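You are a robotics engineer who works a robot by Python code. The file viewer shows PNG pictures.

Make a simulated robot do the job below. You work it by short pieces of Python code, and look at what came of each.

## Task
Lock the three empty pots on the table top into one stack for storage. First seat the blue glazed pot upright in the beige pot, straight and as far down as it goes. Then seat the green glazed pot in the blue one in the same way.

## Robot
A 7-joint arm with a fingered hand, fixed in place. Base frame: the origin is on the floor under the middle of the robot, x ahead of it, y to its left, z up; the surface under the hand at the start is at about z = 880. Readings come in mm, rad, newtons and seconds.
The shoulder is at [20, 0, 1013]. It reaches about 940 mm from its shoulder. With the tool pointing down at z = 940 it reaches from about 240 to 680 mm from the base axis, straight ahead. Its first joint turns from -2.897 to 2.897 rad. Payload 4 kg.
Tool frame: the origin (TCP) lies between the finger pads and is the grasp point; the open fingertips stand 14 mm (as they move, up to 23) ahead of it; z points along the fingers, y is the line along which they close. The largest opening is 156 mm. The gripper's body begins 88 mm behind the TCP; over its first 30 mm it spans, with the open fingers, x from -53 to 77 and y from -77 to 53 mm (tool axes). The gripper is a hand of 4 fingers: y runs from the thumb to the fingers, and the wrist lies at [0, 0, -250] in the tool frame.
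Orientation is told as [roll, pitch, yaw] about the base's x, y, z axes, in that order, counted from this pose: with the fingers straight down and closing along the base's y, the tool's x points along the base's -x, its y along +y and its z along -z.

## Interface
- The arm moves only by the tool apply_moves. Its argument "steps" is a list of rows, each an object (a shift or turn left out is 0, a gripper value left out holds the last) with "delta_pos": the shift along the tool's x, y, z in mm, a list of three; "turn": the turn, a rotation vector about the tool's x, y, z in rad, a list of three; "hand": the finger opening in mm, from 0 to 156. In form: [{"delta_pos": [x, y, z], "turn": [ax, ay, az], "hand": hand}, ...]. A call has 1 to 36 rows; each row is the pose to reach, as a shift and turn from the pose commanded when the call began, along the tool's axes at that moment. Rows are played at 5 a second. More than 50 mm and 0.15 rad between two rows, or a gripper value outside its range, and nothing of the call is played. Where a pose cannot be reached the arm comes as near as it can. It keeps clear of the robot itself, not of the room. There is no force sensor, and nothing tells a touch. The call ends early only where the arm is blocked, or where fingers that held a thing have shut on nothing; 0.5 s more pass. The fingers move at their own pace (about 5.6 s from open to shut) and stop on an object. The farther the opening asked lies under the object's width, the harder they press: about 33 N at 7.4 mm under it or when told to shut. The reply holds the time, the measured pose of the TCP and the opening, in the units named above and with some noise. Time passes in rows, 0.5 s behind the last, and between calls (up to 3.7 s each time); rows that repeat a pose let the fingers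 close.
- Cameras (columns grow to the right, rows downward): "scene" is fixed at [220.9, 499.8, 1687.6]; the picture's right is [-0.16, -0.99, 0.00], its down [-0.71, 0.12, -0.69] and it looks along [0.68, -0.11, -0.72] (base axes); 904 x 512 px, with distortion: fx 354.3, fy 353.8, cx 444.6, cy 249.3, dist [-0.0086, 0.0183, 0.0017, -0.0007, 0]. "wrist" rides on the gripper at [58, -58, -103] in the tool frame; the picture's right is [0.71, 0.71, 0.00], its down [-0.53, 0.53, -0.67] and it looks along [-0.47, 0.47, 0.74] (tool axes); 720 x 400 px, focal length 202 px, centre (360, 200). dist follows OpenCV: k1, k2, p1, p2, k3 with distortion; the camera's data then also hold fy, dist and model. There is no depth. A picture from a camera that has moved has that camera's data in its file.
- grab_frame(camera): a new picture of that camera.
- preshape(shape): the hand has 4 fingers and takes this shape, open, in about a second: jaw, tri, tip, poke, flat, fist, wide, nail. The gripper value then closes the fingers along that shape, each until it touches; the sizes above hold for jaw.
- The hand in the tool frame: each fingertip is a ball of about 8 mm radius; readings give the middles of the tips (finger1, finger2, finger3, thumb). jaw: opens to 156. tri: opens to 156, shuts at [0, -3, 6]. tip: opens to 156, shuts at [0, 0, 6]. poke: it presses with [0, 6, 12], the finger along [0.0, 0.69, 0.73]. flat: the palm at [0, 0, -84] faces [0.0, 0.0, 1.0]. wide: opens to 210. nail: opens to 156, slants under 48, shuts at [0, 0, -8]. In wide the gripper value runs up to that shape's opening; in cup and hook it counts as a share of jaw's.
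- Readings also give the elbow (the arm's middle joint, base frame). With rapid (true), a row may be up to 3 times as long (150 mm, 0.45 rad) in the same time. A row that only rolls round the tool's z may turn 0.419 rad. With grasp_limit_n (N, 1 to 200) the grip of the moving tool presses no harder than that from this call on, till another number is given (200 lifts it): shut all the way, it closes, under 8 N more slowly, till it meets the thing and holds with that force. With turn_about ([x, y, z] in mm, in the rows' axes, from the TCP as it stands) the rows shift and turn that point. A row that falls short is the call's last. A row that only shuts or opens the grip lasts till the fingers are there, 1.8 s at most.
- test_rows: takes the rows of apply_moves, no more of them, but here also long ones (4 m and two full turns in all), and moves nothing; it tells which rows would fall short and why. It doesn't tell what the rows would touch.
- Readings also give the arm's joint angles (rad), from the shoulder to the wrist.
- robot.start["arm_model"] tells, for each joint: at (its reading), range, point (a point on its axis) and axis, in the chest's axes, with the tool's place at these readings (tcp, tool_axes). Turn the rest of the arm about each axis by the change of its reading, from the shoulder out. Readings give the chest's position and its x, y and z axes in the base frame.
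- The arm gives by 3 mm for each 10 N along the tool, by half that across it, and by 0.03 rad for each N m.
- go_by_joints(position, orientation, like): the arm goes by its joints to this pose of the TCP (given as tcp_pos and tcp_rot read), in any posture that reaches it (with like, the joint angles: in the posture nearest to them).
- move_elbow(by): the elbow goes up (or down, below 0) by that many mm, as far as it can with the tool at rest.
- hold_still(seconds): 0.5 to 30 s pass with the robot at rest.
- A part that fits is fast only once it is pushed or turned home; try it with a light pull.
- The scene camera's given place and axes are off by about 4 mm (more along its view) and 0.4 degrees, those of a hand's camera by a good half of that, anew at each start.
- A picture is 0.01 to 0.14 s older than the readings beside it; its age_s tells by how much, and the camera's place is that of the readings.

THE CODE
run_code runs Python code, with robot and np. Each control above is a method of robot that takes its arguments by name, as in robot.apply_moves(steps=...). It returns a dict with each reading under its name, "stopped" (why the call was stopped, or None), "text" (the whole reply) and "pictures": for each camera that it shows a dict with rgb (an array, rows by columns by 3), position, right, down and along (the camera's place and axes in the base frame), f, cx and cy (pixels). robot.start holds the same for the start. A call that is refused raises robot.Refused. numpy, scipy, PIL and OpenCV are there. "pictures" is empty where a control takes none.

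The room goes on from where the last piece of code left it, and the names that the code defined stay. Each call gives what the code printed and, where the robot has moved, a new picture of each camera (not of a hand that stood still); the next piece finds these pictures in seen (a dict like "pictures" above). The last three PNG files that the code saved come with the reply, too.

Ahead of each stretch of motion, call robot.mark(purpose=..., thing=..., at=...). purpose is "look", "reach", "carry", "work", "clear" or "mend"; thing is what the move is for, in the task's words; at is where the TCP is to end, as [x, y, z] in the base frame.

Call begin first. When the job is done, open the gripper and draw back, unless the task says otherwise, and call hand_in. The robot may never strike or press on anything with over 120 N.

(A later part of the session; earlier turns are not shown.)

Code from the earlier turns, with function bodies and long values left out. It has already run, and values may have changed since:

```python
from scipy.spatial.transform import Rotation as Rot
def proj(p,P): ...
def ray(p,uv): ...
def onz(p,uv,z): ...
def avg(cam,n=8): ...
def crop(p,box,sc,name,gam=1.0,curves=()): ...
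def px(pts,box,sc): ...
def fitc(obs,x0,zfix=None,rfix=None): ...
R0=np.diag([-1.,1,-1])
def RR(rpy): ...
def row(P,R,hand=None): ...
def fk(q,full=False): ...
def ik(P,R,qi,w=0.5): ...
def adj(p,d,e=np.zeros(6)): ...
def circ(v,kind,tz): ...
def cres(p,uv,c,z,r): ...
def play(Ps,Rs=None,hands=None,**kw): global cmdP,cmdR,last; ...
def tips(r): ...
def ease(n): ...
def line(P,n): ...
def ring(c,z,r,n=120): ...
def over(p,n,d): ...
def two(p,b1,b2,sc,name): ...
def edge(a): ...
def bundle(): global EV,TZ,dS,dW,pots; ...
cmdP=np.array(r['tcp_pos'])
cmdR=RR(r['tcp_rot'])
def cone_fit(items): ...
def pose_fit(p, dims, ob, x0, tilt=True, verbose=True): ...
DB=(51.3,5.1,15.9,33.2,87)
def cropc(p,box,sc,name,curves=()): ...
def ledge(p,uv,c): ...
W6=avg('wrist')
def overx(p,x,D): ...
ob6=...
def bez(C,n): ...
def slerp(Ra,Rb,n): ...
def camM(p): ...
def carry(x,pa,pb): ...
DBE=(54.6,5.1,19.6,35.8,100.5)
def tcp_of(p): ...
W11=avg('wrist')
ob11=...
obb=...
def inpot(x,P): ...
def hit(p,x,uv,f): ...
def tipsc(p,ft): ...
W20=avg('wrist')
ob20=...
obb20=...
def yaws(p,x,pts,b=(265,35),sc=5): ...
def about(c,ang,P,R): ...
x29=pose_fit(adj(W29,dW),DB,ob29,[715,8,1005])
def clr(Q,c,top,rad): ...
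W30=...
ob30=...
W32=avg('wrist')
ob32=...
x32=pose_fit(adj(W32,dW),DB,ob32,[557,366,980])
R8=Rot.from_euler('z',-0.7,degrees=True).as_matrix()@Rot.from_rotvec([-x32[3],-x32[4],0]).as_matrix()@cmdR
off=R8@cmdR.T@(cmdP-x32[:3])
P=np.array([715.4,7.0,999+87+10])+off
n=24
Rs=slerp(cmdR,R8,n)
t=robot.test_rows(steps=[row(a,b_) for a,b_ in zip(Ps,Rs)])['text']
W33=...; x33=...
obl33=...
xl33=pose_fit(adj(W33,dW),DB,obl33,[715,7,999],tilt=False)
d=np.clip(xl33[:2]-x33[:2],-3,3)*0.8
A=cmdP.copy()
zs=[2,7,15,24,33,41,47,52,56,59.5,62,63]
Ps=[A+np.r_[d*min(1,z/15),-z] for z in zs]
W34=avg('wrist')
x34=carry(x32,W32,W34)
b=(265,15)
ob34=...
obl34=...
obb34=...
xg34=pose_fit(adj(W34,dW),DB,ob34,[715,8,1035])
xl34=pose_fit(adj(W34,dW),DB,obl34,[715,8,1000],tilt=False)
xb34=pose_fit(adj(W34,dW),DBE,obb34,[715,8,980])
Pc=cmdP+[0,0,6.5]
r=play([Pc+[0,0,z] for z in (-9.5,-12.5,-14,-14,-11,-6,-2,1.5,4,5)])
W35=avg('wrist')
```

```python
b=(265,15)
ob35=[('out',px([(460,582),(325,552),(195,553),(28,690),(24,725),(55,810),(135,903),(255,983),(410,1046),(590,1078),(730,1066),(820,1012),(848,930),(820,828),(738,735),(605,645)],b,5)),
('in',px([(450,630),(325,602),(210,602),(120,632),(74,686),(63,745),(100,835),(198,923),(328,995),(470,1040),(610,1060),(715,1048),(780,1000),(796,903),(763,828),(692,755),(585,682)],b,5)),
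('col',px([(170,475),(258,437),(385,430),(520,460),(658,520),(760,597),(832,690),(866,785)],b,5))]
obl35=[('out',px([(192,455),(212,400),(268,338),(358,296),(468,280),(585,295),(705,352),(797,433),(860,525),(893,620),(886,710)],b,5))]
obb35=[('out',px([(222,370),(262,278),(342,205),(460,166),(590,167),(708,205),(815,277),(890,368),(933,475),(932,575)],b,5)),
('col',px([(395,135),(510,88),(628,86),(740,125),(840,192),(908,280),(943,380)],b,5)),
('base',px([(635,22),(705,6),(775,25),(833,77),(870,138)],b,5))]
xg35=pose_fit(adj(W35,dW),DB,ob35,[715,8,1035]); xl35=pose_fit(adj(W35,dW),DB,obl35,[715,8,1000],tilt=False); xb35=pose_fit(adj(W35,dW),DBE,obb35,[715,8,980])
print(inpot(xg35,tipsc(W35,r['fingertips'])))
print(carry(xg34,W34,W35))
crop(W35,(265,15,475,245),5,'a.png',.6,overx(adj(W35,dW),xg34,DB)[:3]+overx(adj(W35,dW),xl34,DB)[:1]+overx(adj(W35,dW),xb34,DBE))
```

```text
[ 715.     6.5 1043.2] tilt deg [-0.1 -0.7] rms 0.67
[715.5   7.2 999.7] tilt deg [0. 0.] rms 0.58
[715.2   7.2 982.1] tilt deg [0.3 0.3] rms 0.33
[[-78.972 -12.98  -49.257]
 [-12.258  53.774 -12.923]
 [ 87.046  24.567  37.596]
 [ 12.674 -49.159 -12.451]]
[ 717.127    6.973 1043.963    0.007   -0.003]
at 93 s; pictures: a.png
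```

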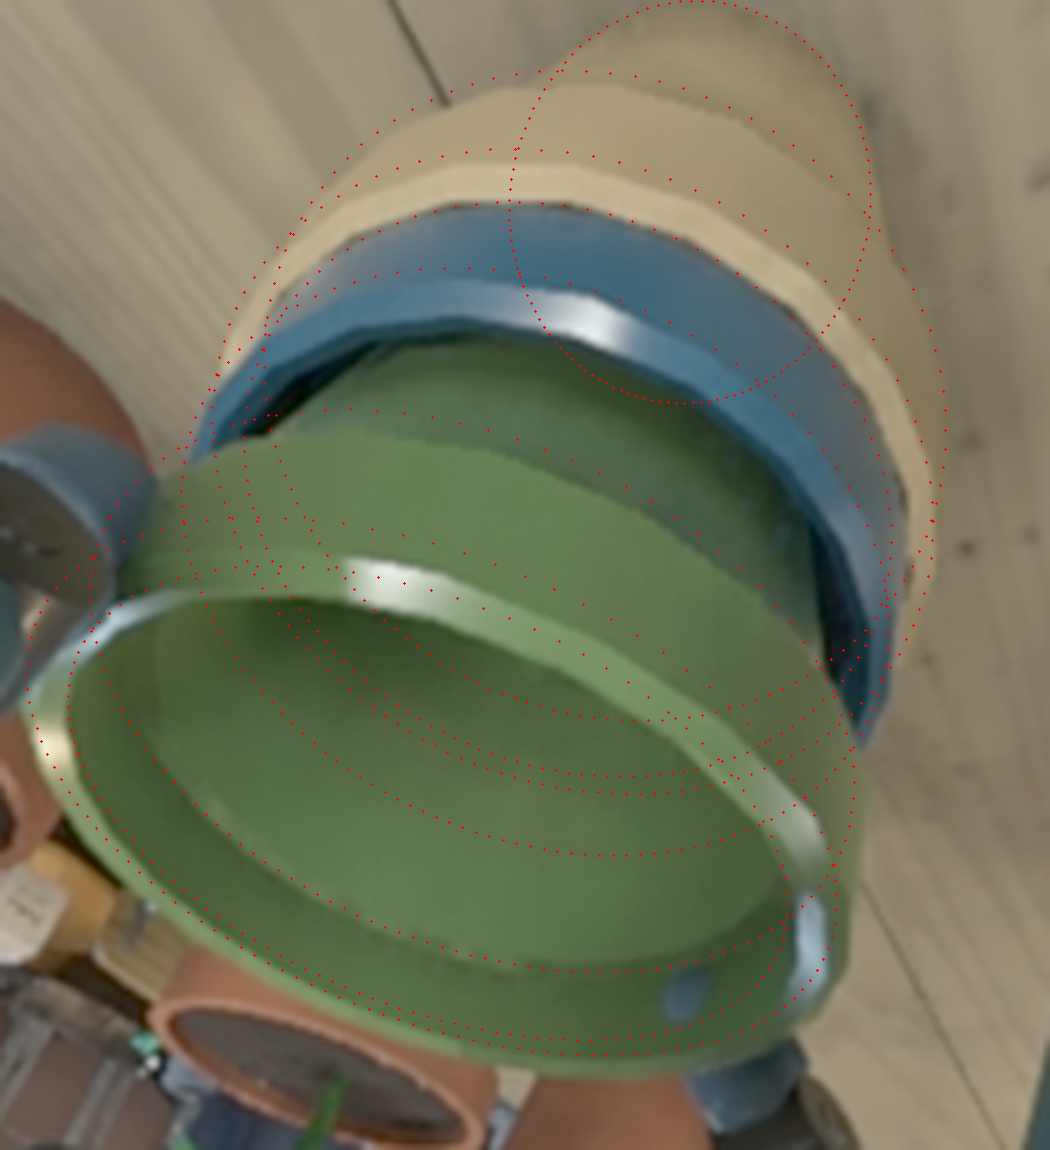

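```python
C=[715.7,6.4]; Pc0=Pc.copy(); R80=cmdR.copy()
Pc,R9=about(C,6,Pc0,R80)
robot.mark(purpose='work',thing='green glazed pot',at=Pc.round().tolist())
zs=(8,10,7,2,-3,-7,-10,-12)
r=play([Pc+[0,0,z] for z in zs],slerp(cmdR,R9,3)+[R9]*5)
W36=avg('wrist'); print(tcp_of(W36))
crop(W36,(265,15,475,245),5,'a.png',.6)
```

```text
time_s: 95.2
tcp_pos: [711.9, 9.0, 1028.7]
tcp_rot: [-0.004, -0.466, 0.335]
grip_width: 89.0
shape: tip
fingertips: [[89.6, 0.3, 4.5], [-0.7, 51.3, 5.3], [-101.4, 0.6, -1.2], [0.2, -55.1, 5.6]]
joint angles: [0.609, 0.892, 1.194, 1.059, 2.325, -1.164, 1.576]
elbow: [255.4, -123.2, 1205.0]
joints allow a turn about the tool's z of: [1.571, -4.712]
chest position: [-0.7, -1.0, 1013.0]
chest axes: [[1.0, 0.0, 0.0003], [0.0, 1.0, 0.0], [-0.0003, 0.0, 1.0]]
cmd [ 710.8    7.3 1021. ]
tips base [[638.1, -16.4, 984.4], [698.0, 58.4, 1024.1], [796.7, 39.2, 1075.3], [732.1, -42.3, 1023.8]]
[ 712.238    9.572 1030.624]
at 95 s; pictures: scene, wrist, a.png
```

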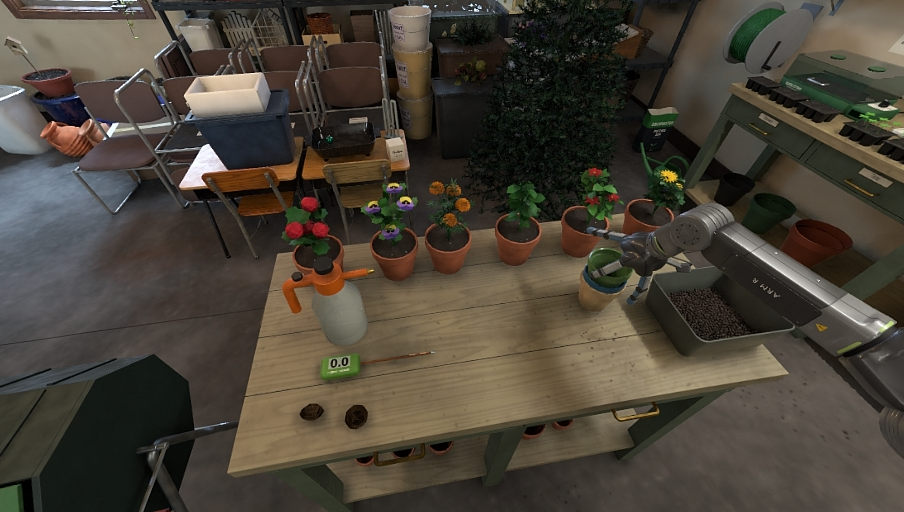

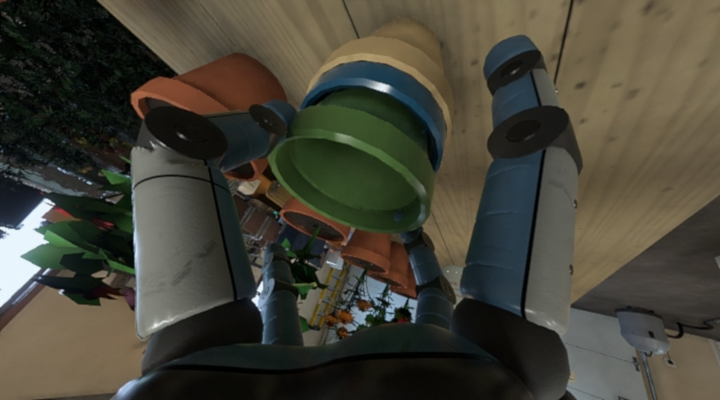

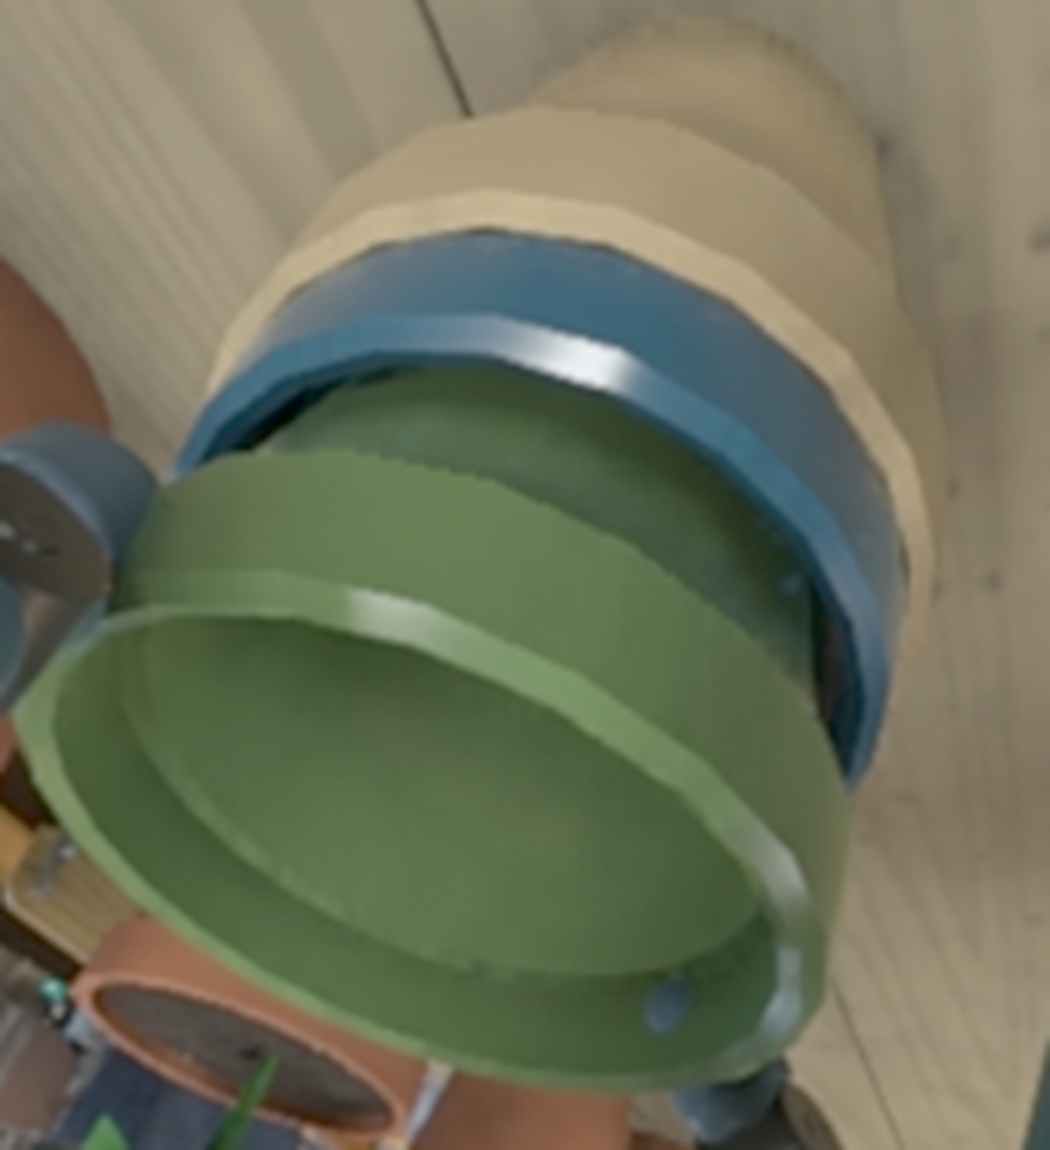

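```python
from scipy.ndimage import map_coordinates as mc
def lk(Wa,Wb,ob,normal_from):
    # carry labelled edge points to a like picture, by matching colour profiles across the edge
    A=(Wa['rgb']/255.)**.6;B=(Wb['rgb']/255.)**.6; out=[]
    for k,uv in ob:
        o=[]
        for i,u in enumerate(uv):
            c=normal_from[k]; j=np.argmin(np.linalg.norm(c-u,axis=1)); t=c[(j+1)%119]-c[(j-1)%119]; t/=np.linalg.norm(t); n_=np.array([-t[1],t[0]])
            s=np.arange(-3.5,3.6,.5); w=np.arange(-7,8,1.)
            def prof(I,d):
                Q=u-.5+(s[:,None,None]+d)*n_+w[None,:,None]*t
                v=np.stack([mc(I[...,ch],[Q[...,1],Q[...,0]],order=1).mean(1) for ch in range(3)]); v=np.diff(v,axis=1); return v.ravel()/np.linalg.norm(v)
            a=prof(A,0); ds=np.arange(-5.5,5.6,.1); sc=[a@prof(B,d) for d in ds]
            if max(sc)>.85: o.append(u+n_*ds[np.argmax(sc)])
        if o: out.append((k,np.array(o)))
    return out
def curves(p,x,D): return dict(zip(('out','in','col','base'),overx(adj(p,dW),x,D)))
def stack(W):
    og=lk(W34,W,ob34,curves(W34,xg34,DB)); ol=lk(W34,W,obl34,curves(W34,xl34,DB)); oe=lk(W34,W,obb34,curves(W34,xb34,DBE))
    print([sum(len(u) for k,u in o) for o in(og,ol,oe)])
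    g=pose_fit(adj(W,dW),DB,og,[715,8,1035]); l=pose_fit(adj(W,dW),DB,ol,[715,8,1000],tilt=False); e=pose_fit(adj(W,dW),DBE,oe,[715,8,980])
    print('green over blue',round(g[2]-l[2],1),'over beige',round(g[2]-e[2],1)); return g,l,e
stack(W34);stack(W35);stack(W36)
```

```text
[41, 11, 22]
[ 717.2    5.7 1039. ] tilt deg [ 0.3 -0.5] rms 0.74
[716.1   6.  998.3] tilt deg [0. 0.] rms 0.54
[715.7   5.9 980.9] tilt deg [0.1 0. ] rms 0.31
green over blue 40.7 over beige 58.0
[36, 11, 21]
[ 715.4    6.9 1042.7] tilt deg [-0.  -1.5] rms 0.79
[715.5   7.1 999.4] tilt deg [0. 0.] rms 0.58
[715.3   7.2 981.8] tilt deg [0.4 0.1] rms 0.25
green over blue 43.3 over beige 60.9
[38, 11, 22]
[ 716.8    5.7 1038.3] tilt deg [ 0.4 -0.5] rms 0.81
[715.7   5.9 998.9] tilt deg [0. 0.] rms 0.57
[715.7   6.1 981. ] tilt deg [0.1 0.1] rms 0.43
green over blue 39.4 over beige 57.3
at 95 s; pictures: none, as the robot has not moved
```

```python
Pa=Pc.copy(); Ra=cmdR.copy()
Pc,R10=about(C,14.5,Pc0,R80)
robot.mark(purpose='work',thing='green glazed pot',at=(Pc-[0,0,7]).round().tolist())
zs=(-9,-3,2,4,3,0,-4,-8,-11.5,-14)
Ps=[Pc+[0,0,z] for z in zs]; Rs=[Ra]*2+slerp(Ra,R10,4)+[R10]*4
t=robot.test_rows(steps=[row(a,b_) for a,b_ in zip(Ps,Rs)])['text']; print(t)
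if t.startswith('every row'):
    r=play(Ps,Rs)
    W37=avg('wrist'); print(tcp_of(W37))
    crop(W37,(265,15,475,245),5,'a.png',.6)
    stack(W37)
```

```text
every row is in reach
fingertips at the last pose, as now bent (base frame): [[642.0, -28.0, 974.0], [691.0, 55.0, 1014.0], [792.0, 49.0, 1064.0], [739.0, -40.0, 1013.0]]
time_s: 97.5
tcp_pos: [710.8, 7.1, 1029.1]
tcp_rot: [-0.004, -0.466, 0.48]
grip_width: 88.9
shape: tip
fingertips: [[89.6, 0.3, 4.5], [-0.8, 49.9, 5.7], [-101.4, 0.6, -1.2], [0.2, -55.1, 5.6]]
joint angles: [0.623, 0.935, 1.239, 1.016, 2.347, -1.199, 1.396]
elbow: [257.3, -131.6, 1198.6]
joints allow a turn about the tool's z of: [1.745, -4.538]
chest position: [-0.9, -1.0, 1013.0]
chest axes: [[1.0, 0.0, 0.0004], [0.0, 1.0, 0.0], [-0.0004, 0.0, 1.0]]
cmd [ 710.7    6.5 1019. ]
tips base [[641.5, -28.7, 984.8], [690.8, 52.9, 1024.2], [790.4, 49.2, 1075.7], [738.2, -40.8, 1024.2]]
[ 711.468    7.951 1031.688]
[36, 7, 21]
[ 716.     4.  1039.9] tilt deg [ 0.3 -1.1] rms 0.69
[ 715.6    4.2 1000.3] tilt deg [0. 0.] rms 0.45
[715.4   4.2 983.3] tilt deg [0.8 0.3] rms 0.61
green over blue 39.6 over beige 56.7
at 98 s; pictures: scene, wrist, a.png
```

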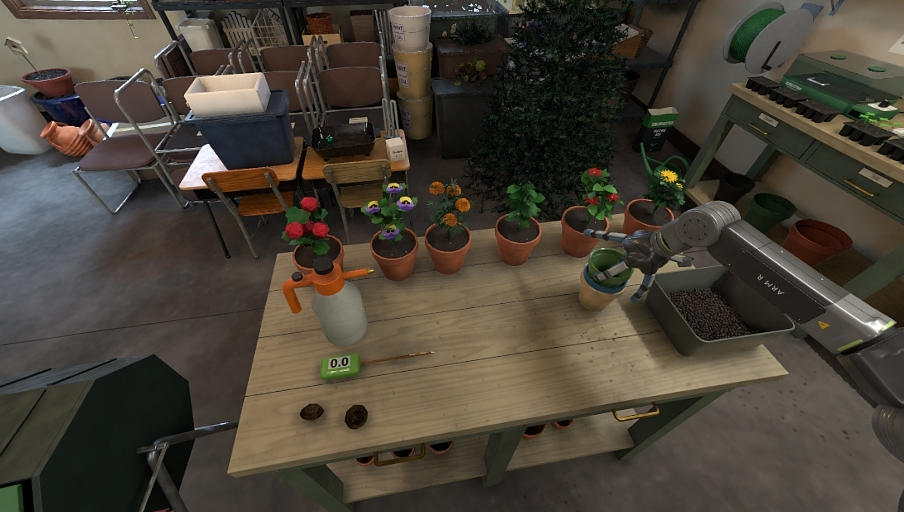

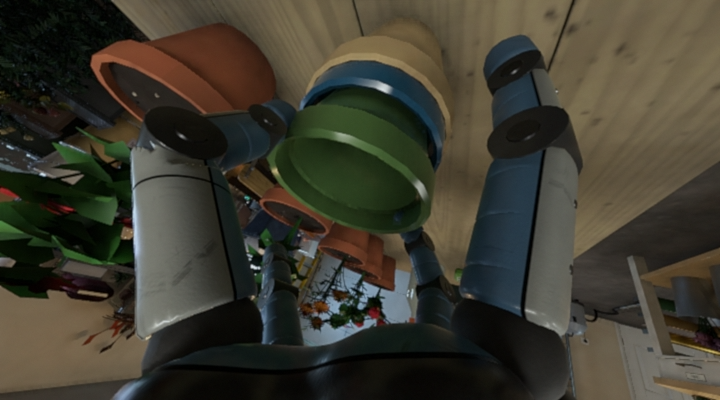

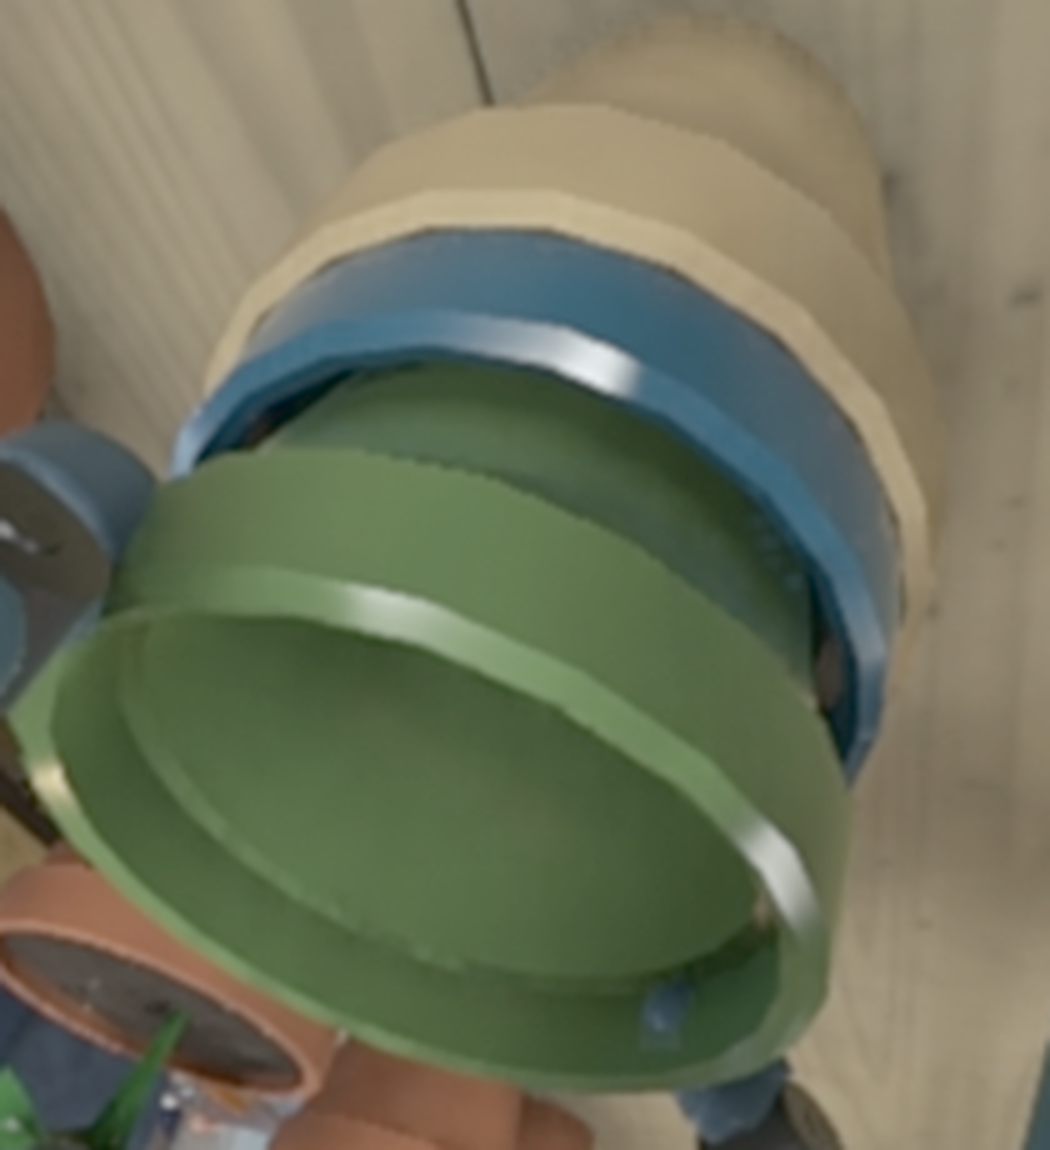

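```python
Ra=cmdR.copy()
Pc,R11=about(C,27.5,Pc0,R80); Pc=Pc+[0,1,0]
robot.mark(purpose='work',thing='green glazed pot',at=(Pc-[0,0,7]).round().tolist())
zs=(-10,-4,2,4,4,3,0,-4,-8,-11.5,-14)
Ps=[Pc+[0,0,z] for z in zs]; Rs=[Ra]*2+slerp(Ra,R11,5)+[R11]*4
t=robot.test_rows(steps=[row(a,b_) for a,b_ in zip(Ps,Rs)])['text']; print(t)
if t.startswith('every row'):
    r=play(Ps,Rs)
    W38=avg('wrist'); print(tcp_of(W38))
    crop(W38,(265,15,475,245),5,'a.png',.6)
    stack(W38)
```

```text
every row is in reach
fingertips at the last pose, as now bent (base frame): [[652.0, -43.0, 974.0], [682.0, 48.0, 1014.0], [781.0, 66.0, 1064.0], [749.0, -33.0, 1013.0]]
time_s: 100.2
tcp_pos: [710.1, 6.8, 1030.2]
tcp_rot: [-0.004, -0.468, 0.712]
grip_width: 88.9
shape: tip
fingertips: [[89.6, 0.3, 4.5], [-4.6, 49.8, 4.8], [-101.4, 0.6, -1.2], [0.2, -55.1, 5.6]]
joint angles: [0.602, 1.009, 1.295, 0.899, 2.374, -1.297, 1.114]
elbow: [271.4, -128.9, 1177.2]
joints allow a turn about the tool's z of: [1.92, -4.189]
chest position: [-0.9, -1.1, 1013.0]
chest axes: [[1.0, 0.0, 0.0005], [0.0, 1.0, 0.0001], [-0.0005, -0.0001, 1.0]]
cmd [ 710.8    6.4 1019. ]
tips base [[650.9, -43.9, 985.8], [682.4, 48.6, 1027.8], [777.8, 66.0, 1077.0], [747.8, -33.5, 1025.3]]
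[ 710.274    8.118 1029.088]
[27, 8, 20]
[ 716.6    5.6 1039. ] tilt deg [ 0.5 -0.3] rms 0.57
[716.    6.1 996.9] tilt deg [0. 0.] rms 0.51
[715.9   6.3 979.5] tilt deg [1.  0.8] rms 0.81
green over blue 42.2 over beige 59.5
at 100 s; pictures: scene, wrist, a.png
```

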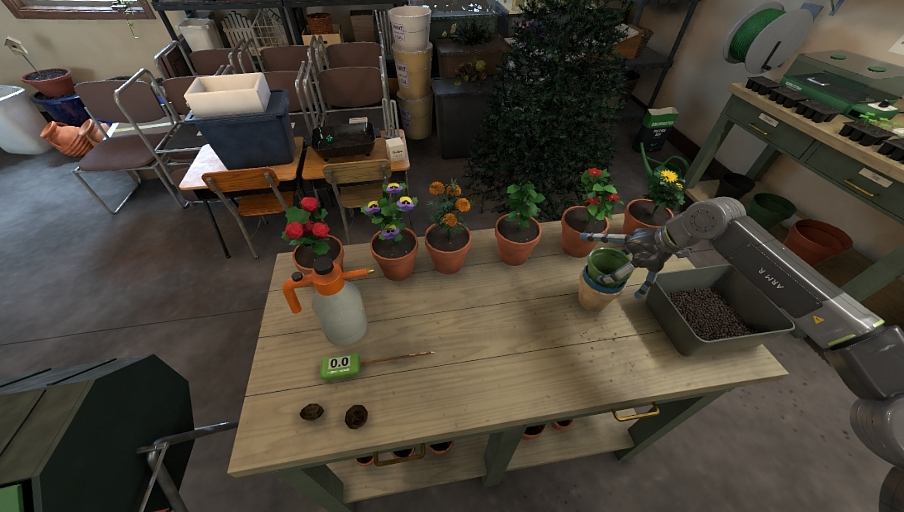

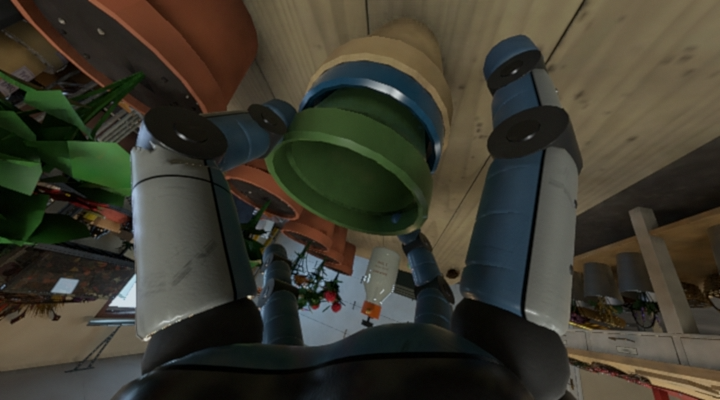

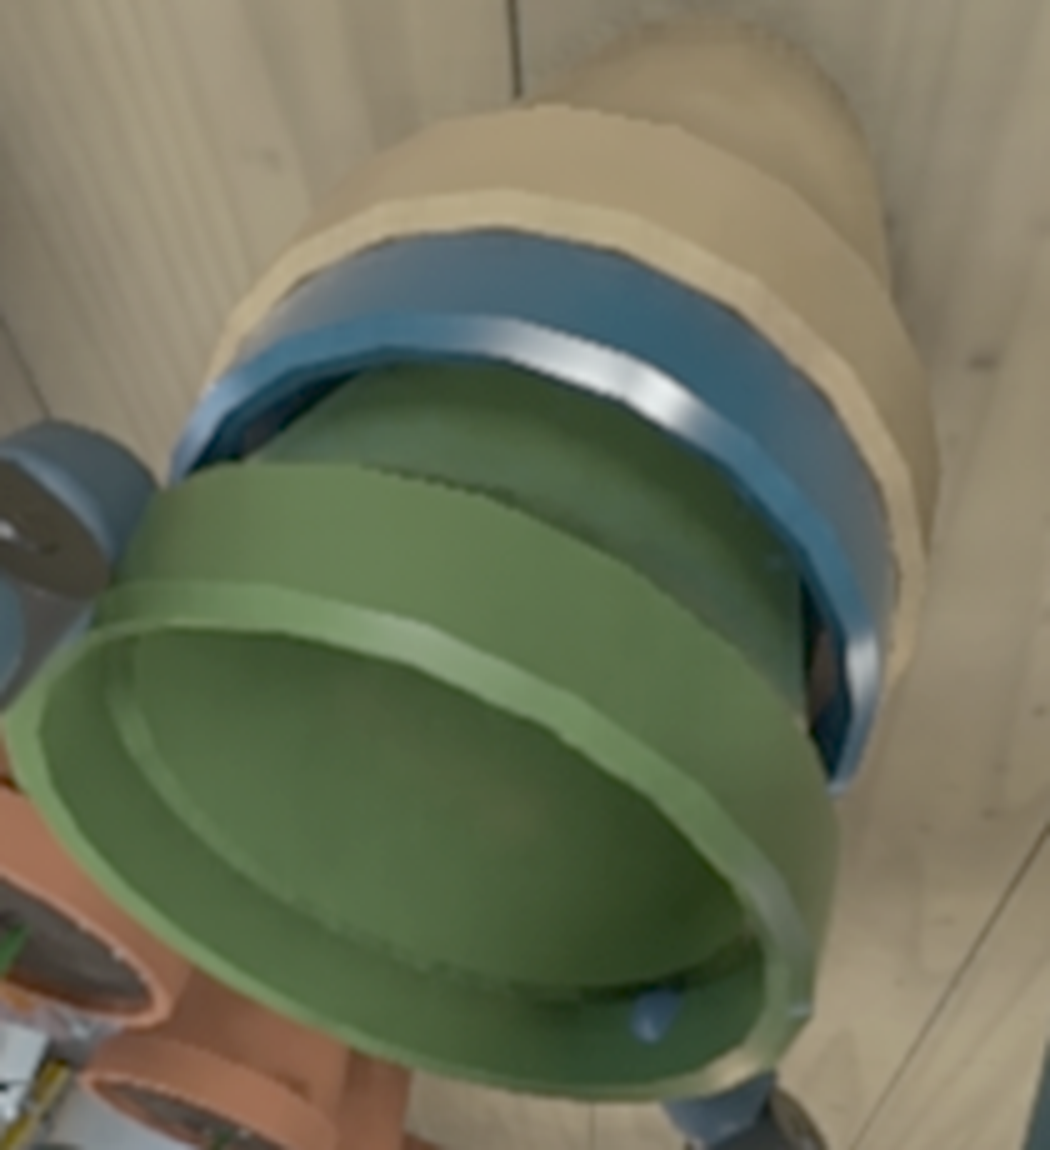

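```python
Ra=cmdR.copy()
Pc,R12=about(C,18.5,Pc0,R80); Pc=Pc+[0,1,0]
robot.mark(purpose='work',thing='green glazed pot',at=(Pc-[0,0,4]).round().tolist())
zs=(-10,-3,3,5,4,1,-3,-7.5,-11.5,-14)
Ps=[Pc+[0,0,z] for z in zs]; Rs=[Ra]*2+slerp(Ra,R12,4)+[R12]*4
r=play(Ps,Rs)
W39=avg('wrist'); print(tcp_of(W39))
crop(W39,(265,15,475,245),5,'a.png',.6)
stack(W39)
```

```text
time_s: 102.7
tcp_pos: [709.9, 8.7, 1029.4]
tcp_rot: [-0.003, -0.463, 0.546]
grip_width: 88.8
shape: tip
fingertips: [[89.6, 0.3, 4.5], [-4.1, 51.2, 5.7], [-101.4, 0.6, -1.2], [0.2, -55.1, 5.6]]
joint angles: [0.62, 0.958, 1.255, 0.988, 2.356, -1.223, 1.316]
elbow: [264.0, -127.0, 1189.5]
joints allow a turn about the tool's z of: [1.745, -4.363]
chest position: [-0.9, -1.0, 1013.0]
chest axes: [[1.0, 0.0, 0.0004], [0.0, 1.0, 0.0], [-0.0004, 0.0, 1.0]]
cmd [ 710.7    7.2 1019. ]
tips base [[643.0, -31.6, 985.4], [688.7, 55.7, 1026.0], [786.7, 56.0, 1075.8], [740.4, -37.2, 1024.4]]
[ 710.325   10.013 1028.681]
[33, 5, 18]
[ 716.1    7.4 1038.3] tilt deg [ 0.5 -0.7] rms 1.07
[715.4   7.3 998.3] tilt deg [-0. -0.] rms 0.31
[715.8   7.6 980.2] tilt deg [-0.2 -0.3] rms 0.33
green over blue 40.0 over beige 58.1
at 103 s; pictures: scene, wrist, a.png
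```

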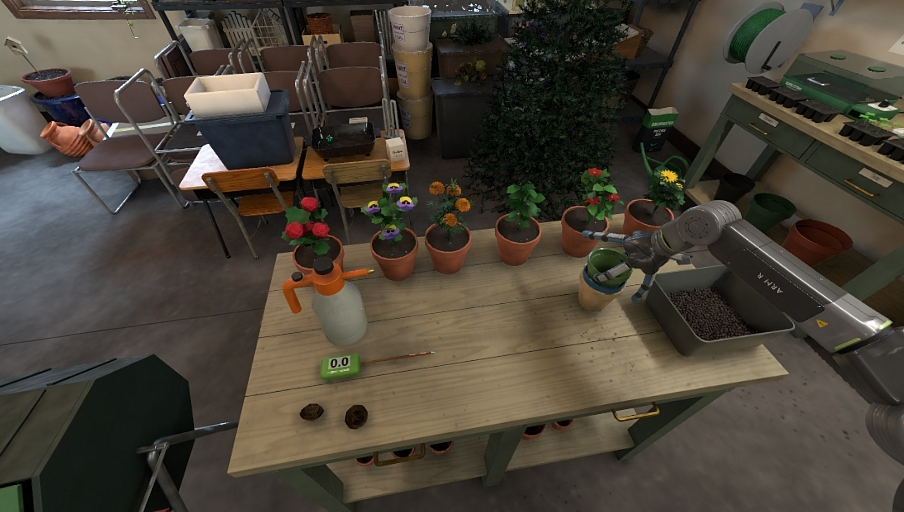

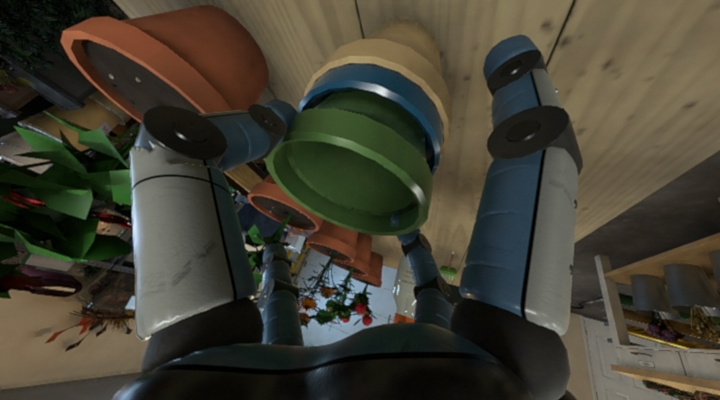

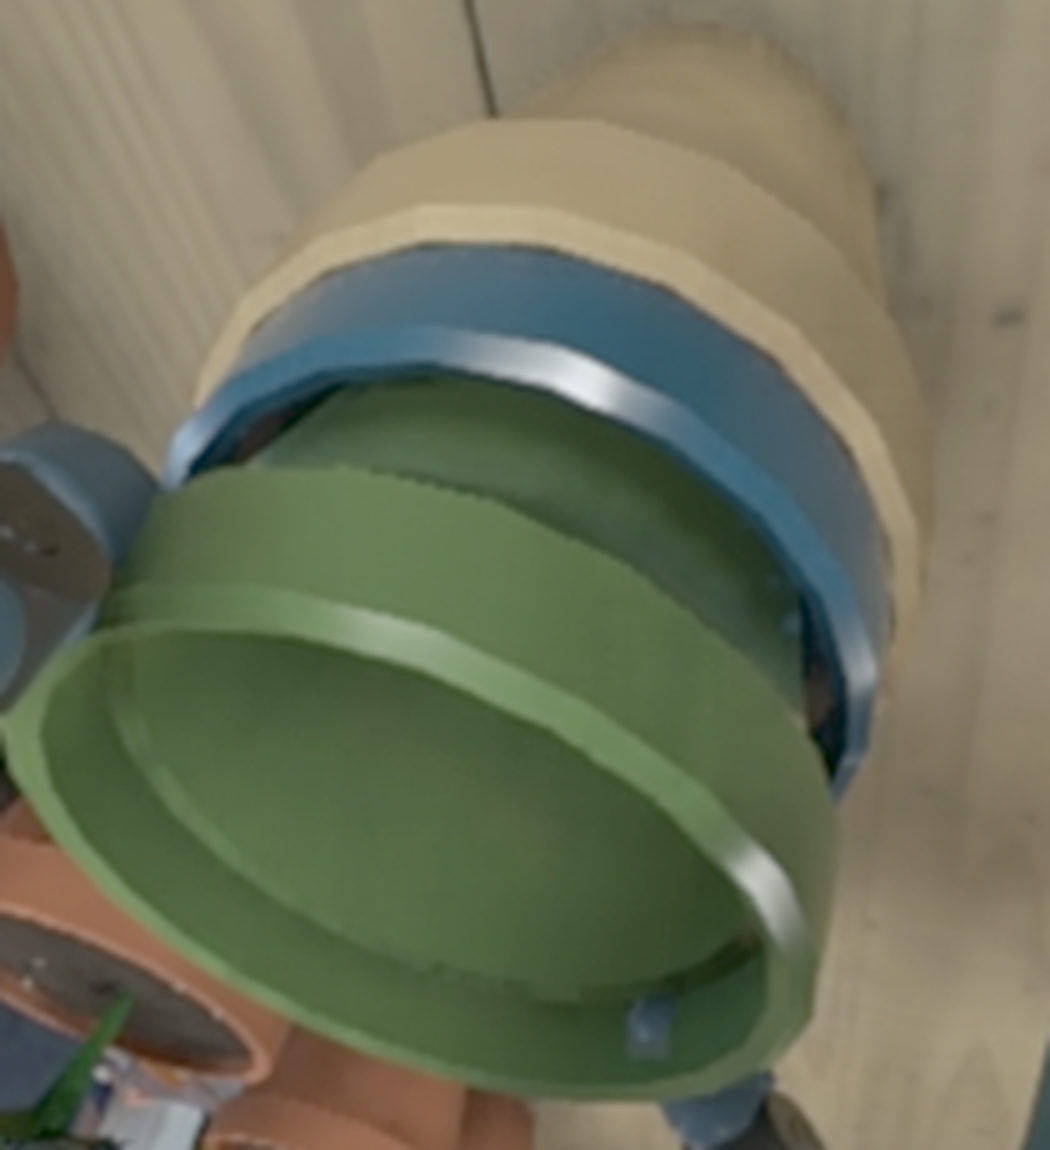

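```python
Ra=cmdR.copy()
Pc,R13=about(C,10.5,Pc0,R80); Pc=Pc+[0,0.3,0]
robot.mark(purpose='work',thing='green glazed pot',at=(Pc-[0,0,4]).round().tolist())
zs=(-9,2,16,26,26,17,7,0,-5,-9.5,-13.5,-16)
Ps=[Pc+[0,0,z] for z in zs]; Rs=[Ra]*2+slerp(Ra,R13,4)+[R13]*6
r=play(Ps,Rs)
W40=avg('wrist'); print(tcp_of(W40))
crop(W40,(265,15,475,245),5,'a.png',.6)
stack(W40)
```

```text
time_s: 105.6
tcp_pos: [710.6, 9.5, 1026.5]
tcp_rot: [-0.002, -0.467, 0.414]
grip_width: 88.7
shape: tip
fingertips: [[89.6, 0.3, 4.5], [-4.7, 51.4, 5.3], [-101.4, 0.6, -1.2], [0.2, -55.1, 5.6]]
joint angles: [0.625, 0.93, 1.244, 1.04, 2.311, -1.187, 1.487]
elbow: [258.2, -128.5, 1197.0]
joints allow a turn about the tool's z of: [1.745, -4.538]
chest position: [-0.9, -1.0, 1013.0]
chest axes: [[1.0, 0.0, 0.0004], [0.0, 1.0, 0.0], [-0.0004, 0.0, 1.0]]
cmd [ 710.7    7.2 1017. ]
tips base [[639.1, -21.6, 982.1], [696.0, 59.2, 1023.8], [792.8, 46.3, 1073.2], [734.9, -40.0, 1021.5]]
[ 713.029    9.888 1028.277]
[20, 7, 20]
[ 718.5    6.9 1037.1] tilt deg [ 0.9 -2.6] rms 2.16
[717.1   6.8 999.4] tilt deg [0. 0.] rms 0.43
[717.1   7.3 980.5] tilt deg [0.1 0.3] rms 0.39
green over blue 37.6 over beige 56.5
at 106 s; pictures: scene, wrist, a.png
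```

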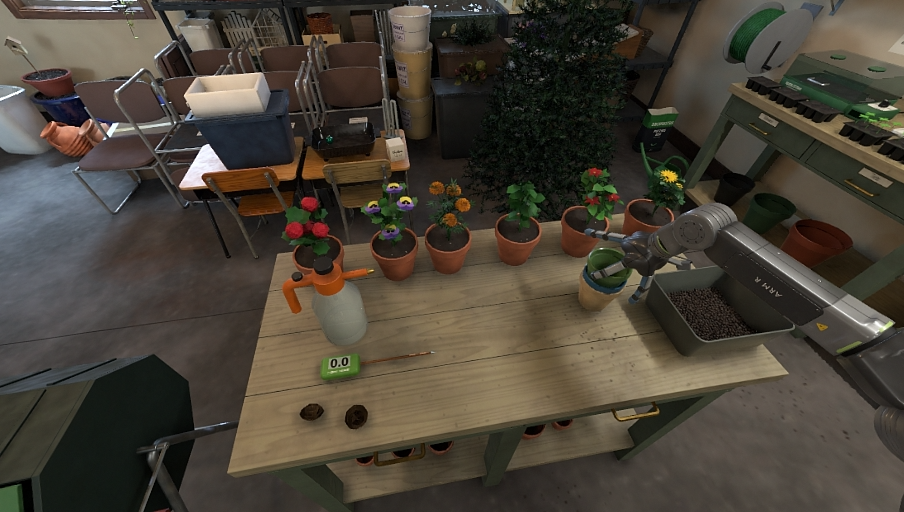

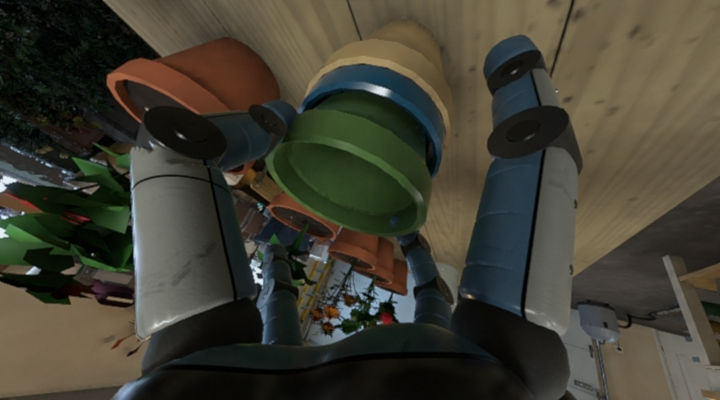

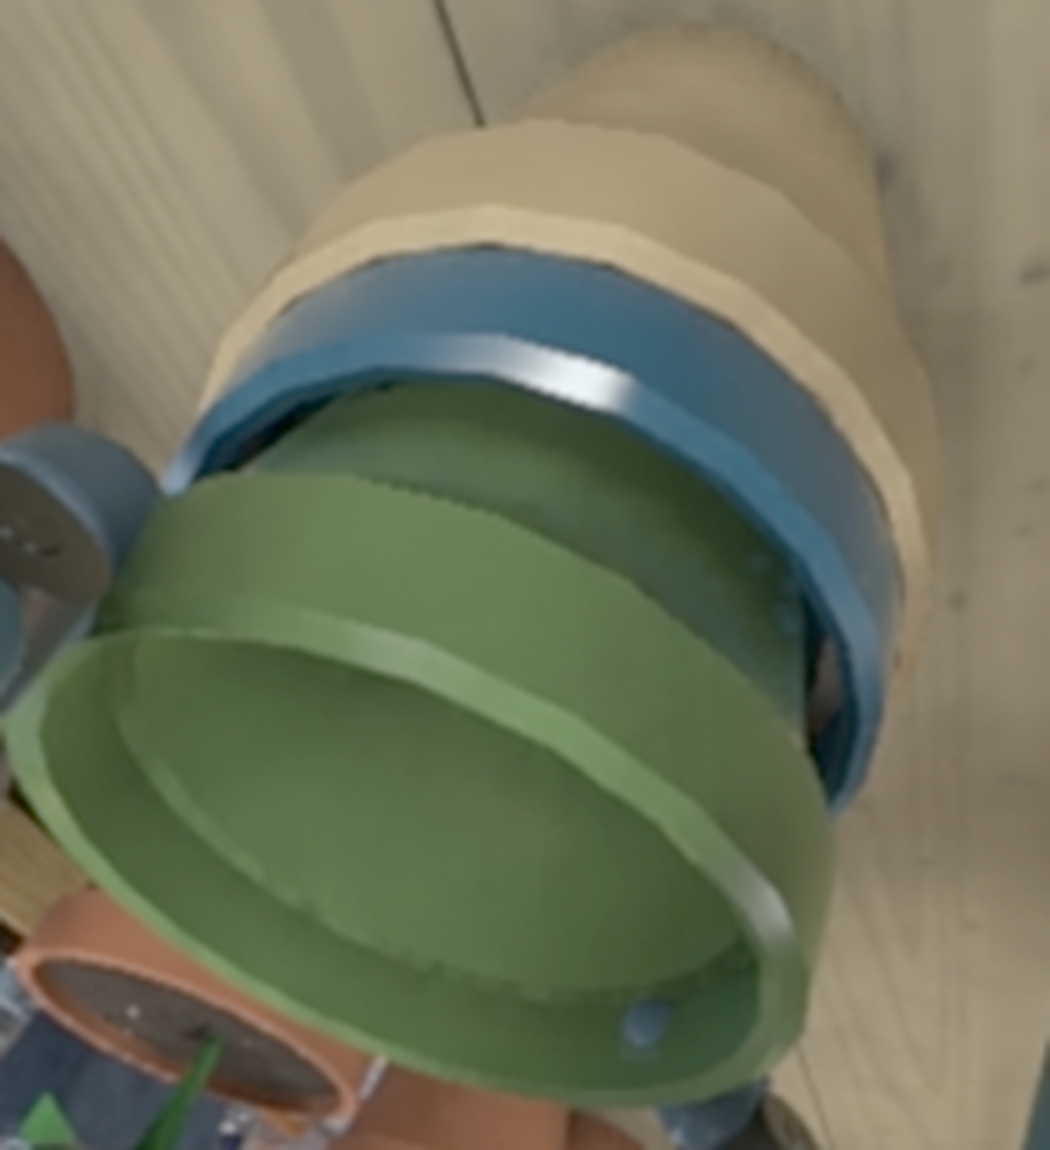

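```python
robot.mark(purpose='clear',thing='green glazed pot',at=[640,-20,1150])
zs=(-13,-9,-6,-6)
r=play([Pc+[0,0,z] for z in zs],hands=[None,None,None,122])
W41=avg('wrist'); print(tcp_of(W41))
crop(W41,(255,15,475,245),5,'a.png',.6)
g41,l41,e41=stack(W41)
```

```text
time_s: 107.9
tcp_pos: [712.2, 7.8, 1026.5]
tcp_rot: [0.006, -0.455, 0.407]
grip_width: 120.9
shape: tip
fingertips: [[114.4, -0.3, -10.6], [0.2, 69.5, 6.1], [-114.2, -0.3, -11.5], [-0.3, -69.4, 5.8]]
joint angles: [0.614, 0.935, 1.239, 1.023, 2.314, -1.203, 1.485]
elbow: [261.6, -124.3, 1196.1]
joints allow a turn about the tool's z of: [1.745, -4.538]
chest position: [-0.5, -1.0, 1013.0]
chest axes: [[1.0, 0.0, 0.0], [0.0, 1.0, 0.0], [0.0, 0.0, 1.0]]
cmd [ 710.7    7.2 1027. ]
tips base [[613.7, -35.1, 985.7], [686.8, 72.6, 1021.3], [801.9, 46.1, 1087.0], [742.4, -54.7, 1021.0]]
[ 712.676    8.287 1027.599]
[15, 5, 18]
[ 717.4    3.5 1039.3] tilt deg [0.9 0.3] rms 0.88
[ 715.8    4.9 1000.9] tilt deg [0. 0.] rms 0.33
[716.2   5.9 980.9] tilt deg [0.3 0.2] rms 0.4
green over blue 38.4 over beige 58.4
at 108 s; pictures: scene, wrist, a.png
```

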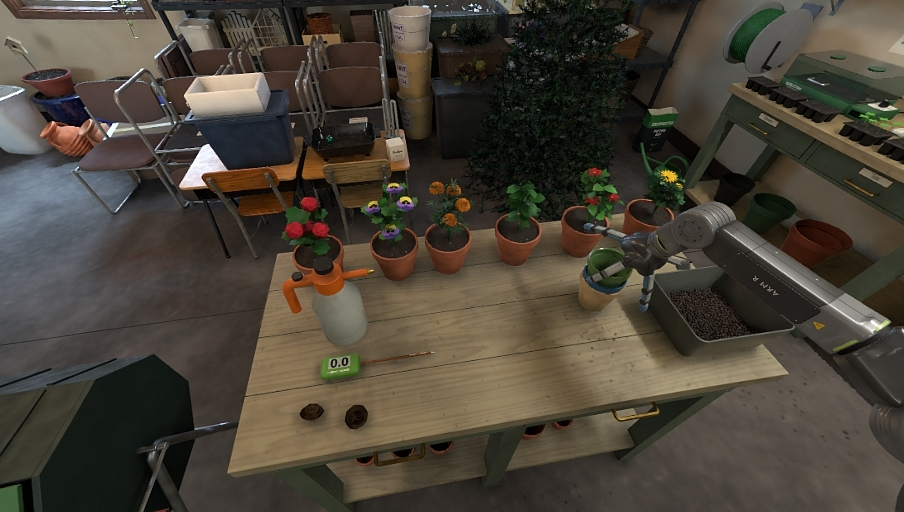

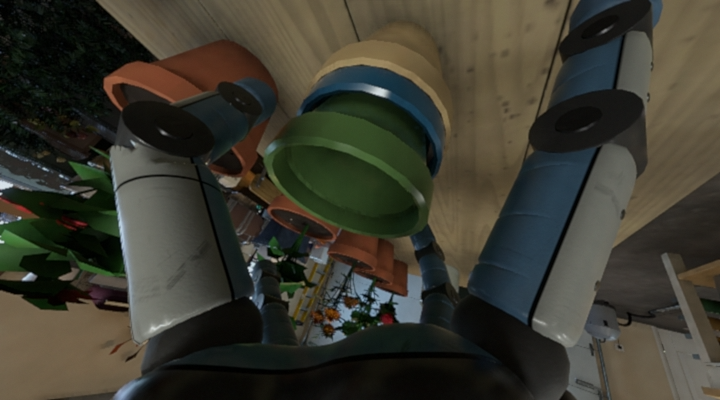

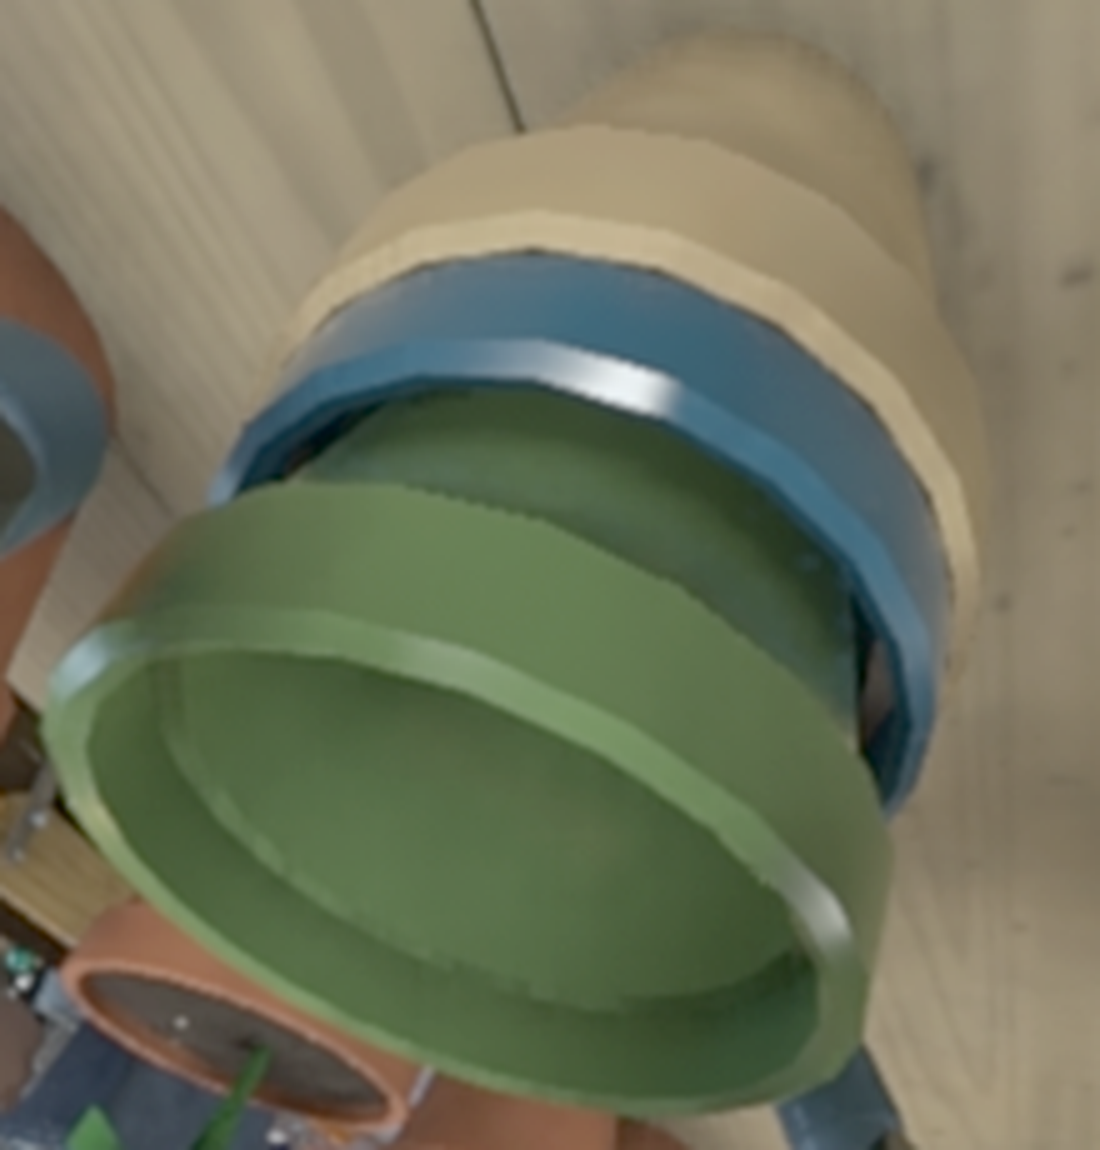

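```python
b=(255,15)
ob41=[('out',px([(465,643),(325,610),(200,605),(105,622),(55,670),(44,740),(75,835),(160,935),(280,1018),(430,1080),(610,1112),(750,1104),(840,1062),(864,990),(838,895),(752,800),(620,710)],b,5)),
('in',px([(455,692),(330,660),(220,651),(140,665),(98,705),(86,770),(122,865),(220,958),(350,1030),(490,1076),(630,1095),(730,1086),(795,1048),(817,965),(780,890),(705,820),(595,748)],b,5)),
('col',px([(185,520),(280,483),(400,486),(540,519),(680,585),(780,660),(855,752),(890,845)],b,5))]
obl41=[('out',px([(207,500),(245,425),(320,370),(420,342),(540,339),(665,372),(778,440),(860,525),(920,625),(935,720),(910,800)],b,5))]
obb41=[('out',px([(248,405),(312,295),(410,235),(530,210),(660,230),(785,292),(885,380),(955,485),(975,590)],b,5)),
('col',px([(465,147),(585,125),(705,141),(815,192),(905,270),(965,360),(988,460)],b,5)),
('base',px([(670,48),(740,31),(810,48),(870,98),(910,160)],b,5))]
def snap(W,ob,cv_):
    I=(W['rgb']/255.)**.6; out=[]
    for k,uv in ob:
        o=[]
        for u in uv:
            c=cv_[k]; j=np.argmin(np.linalg.norm(c-u,axis=1)); t=c[(j+1)%119]-c[(j-1)%119]; t/=np.linalg.norm(t); n_=np.array([-t[1],t[0]])
            s=np.arange(-1.3,1.31,.1); w=np.arange(-2,3,1.)
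            f=lambda d:np.stack([mc(I[...,ch],(u-.5+(s[:,None,None]+d)*n_+w[None,:,None]*t)[...,::-1].transpose(2,0,1),order=1).mean(1) for ch in range(3)])
            g=np.linalg.norm(f(.8)-f(-.8),axis=0); i=np.argmax(g)
            o.append(u+n_*s[i] if 0<i<len(s)-1 else u)
        out.append((k,np.array(o)))
    return out
def fit2(W,D,ob,x0,tilt=True):
    x=pose_fit(adj(W,dW),D,ob,x0,tilt,verbose=False); return pose_fit(adj(W,dW),D,snap(W,ob,curves(W,x,D)),x0,tilt)
print('now'); g41=fit2(W41,DB,ob41,[715,8,1035]); l41=fit2(W41,DB,obl41,[715,8,1000],False); e41=fit2(W41,DBE,obb41,[715,8,980])
print('W34'); fit2(W34,DB,ob34,[715,8,1035]); fit2(W34,DB,obl34,[715,8,1000],False); fit2(W34,DBE,obb34,[715,8,980])
print('green on the table, rim only'); fit2(W30,DB,ob30[:3],[557,366,966])
print('blue on the table, rim only'); fit2(W6,DB,ob6[:3],[520,155,966])
print('W11'); fit2(W11,DB,ob11,[715,8,1005]); fit2(W11,DBE,obb,[715,8,980])
print('W20'); fit2(W20,DB,ob20,[715,8,1005]); fit2(W20,DBE,obb20,[715,8,980])
crop(W41,(255,15,475,245),5,'a.png',.6,overx(adj(W41,dW),g41,DB)[:3]+overx(adj(W41,dW),l41,DB)[:1]+overx(adj(W41,dW),e41,DBE))
```

```text
now
[ 717.9    4.6 1040. ] tilt deg [ 0.9 -0.1] rms 0.96
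[ 715.8    5.  1000.1] tilt deg [ 0. -0.] rms 0.19
[716.3   5.6 981.7] tilt deg [-0.3  0.1] rms 0.45
W34
[ 716.8    5.4 1039.5] tilt deg [0.4 0.2] rms 0.73
[715.6   5.8 999. ] tilt deg [0. 0.] rms 0.19
[715.7   5.9 981.5] tilt deg [-0.1 -0.1] rms 0.36
green on the table, rim only
[555.5 364.2 967.4] tilt deg [-0.1  0.1] rms 0.67
blue on the table, rim only
[519.2 155.  966.5] tilt deg [ 0.1 -0.2] rms 0.87
W11
[ 714.2    8.6 1009.1] tilt deg [0.4 0.3] rms 0.62
[714.8   9.3 982.7] tilt deg [0.  0.6] rms 0.51
W20
[714.5   8.3 999.8] tilt deg [-0.1 -0.1] rms 0.55
[714.9   8.7 981.4] tilt deg [0.  0.3] rms 0.28
at 108 s; pictures: a.png
```

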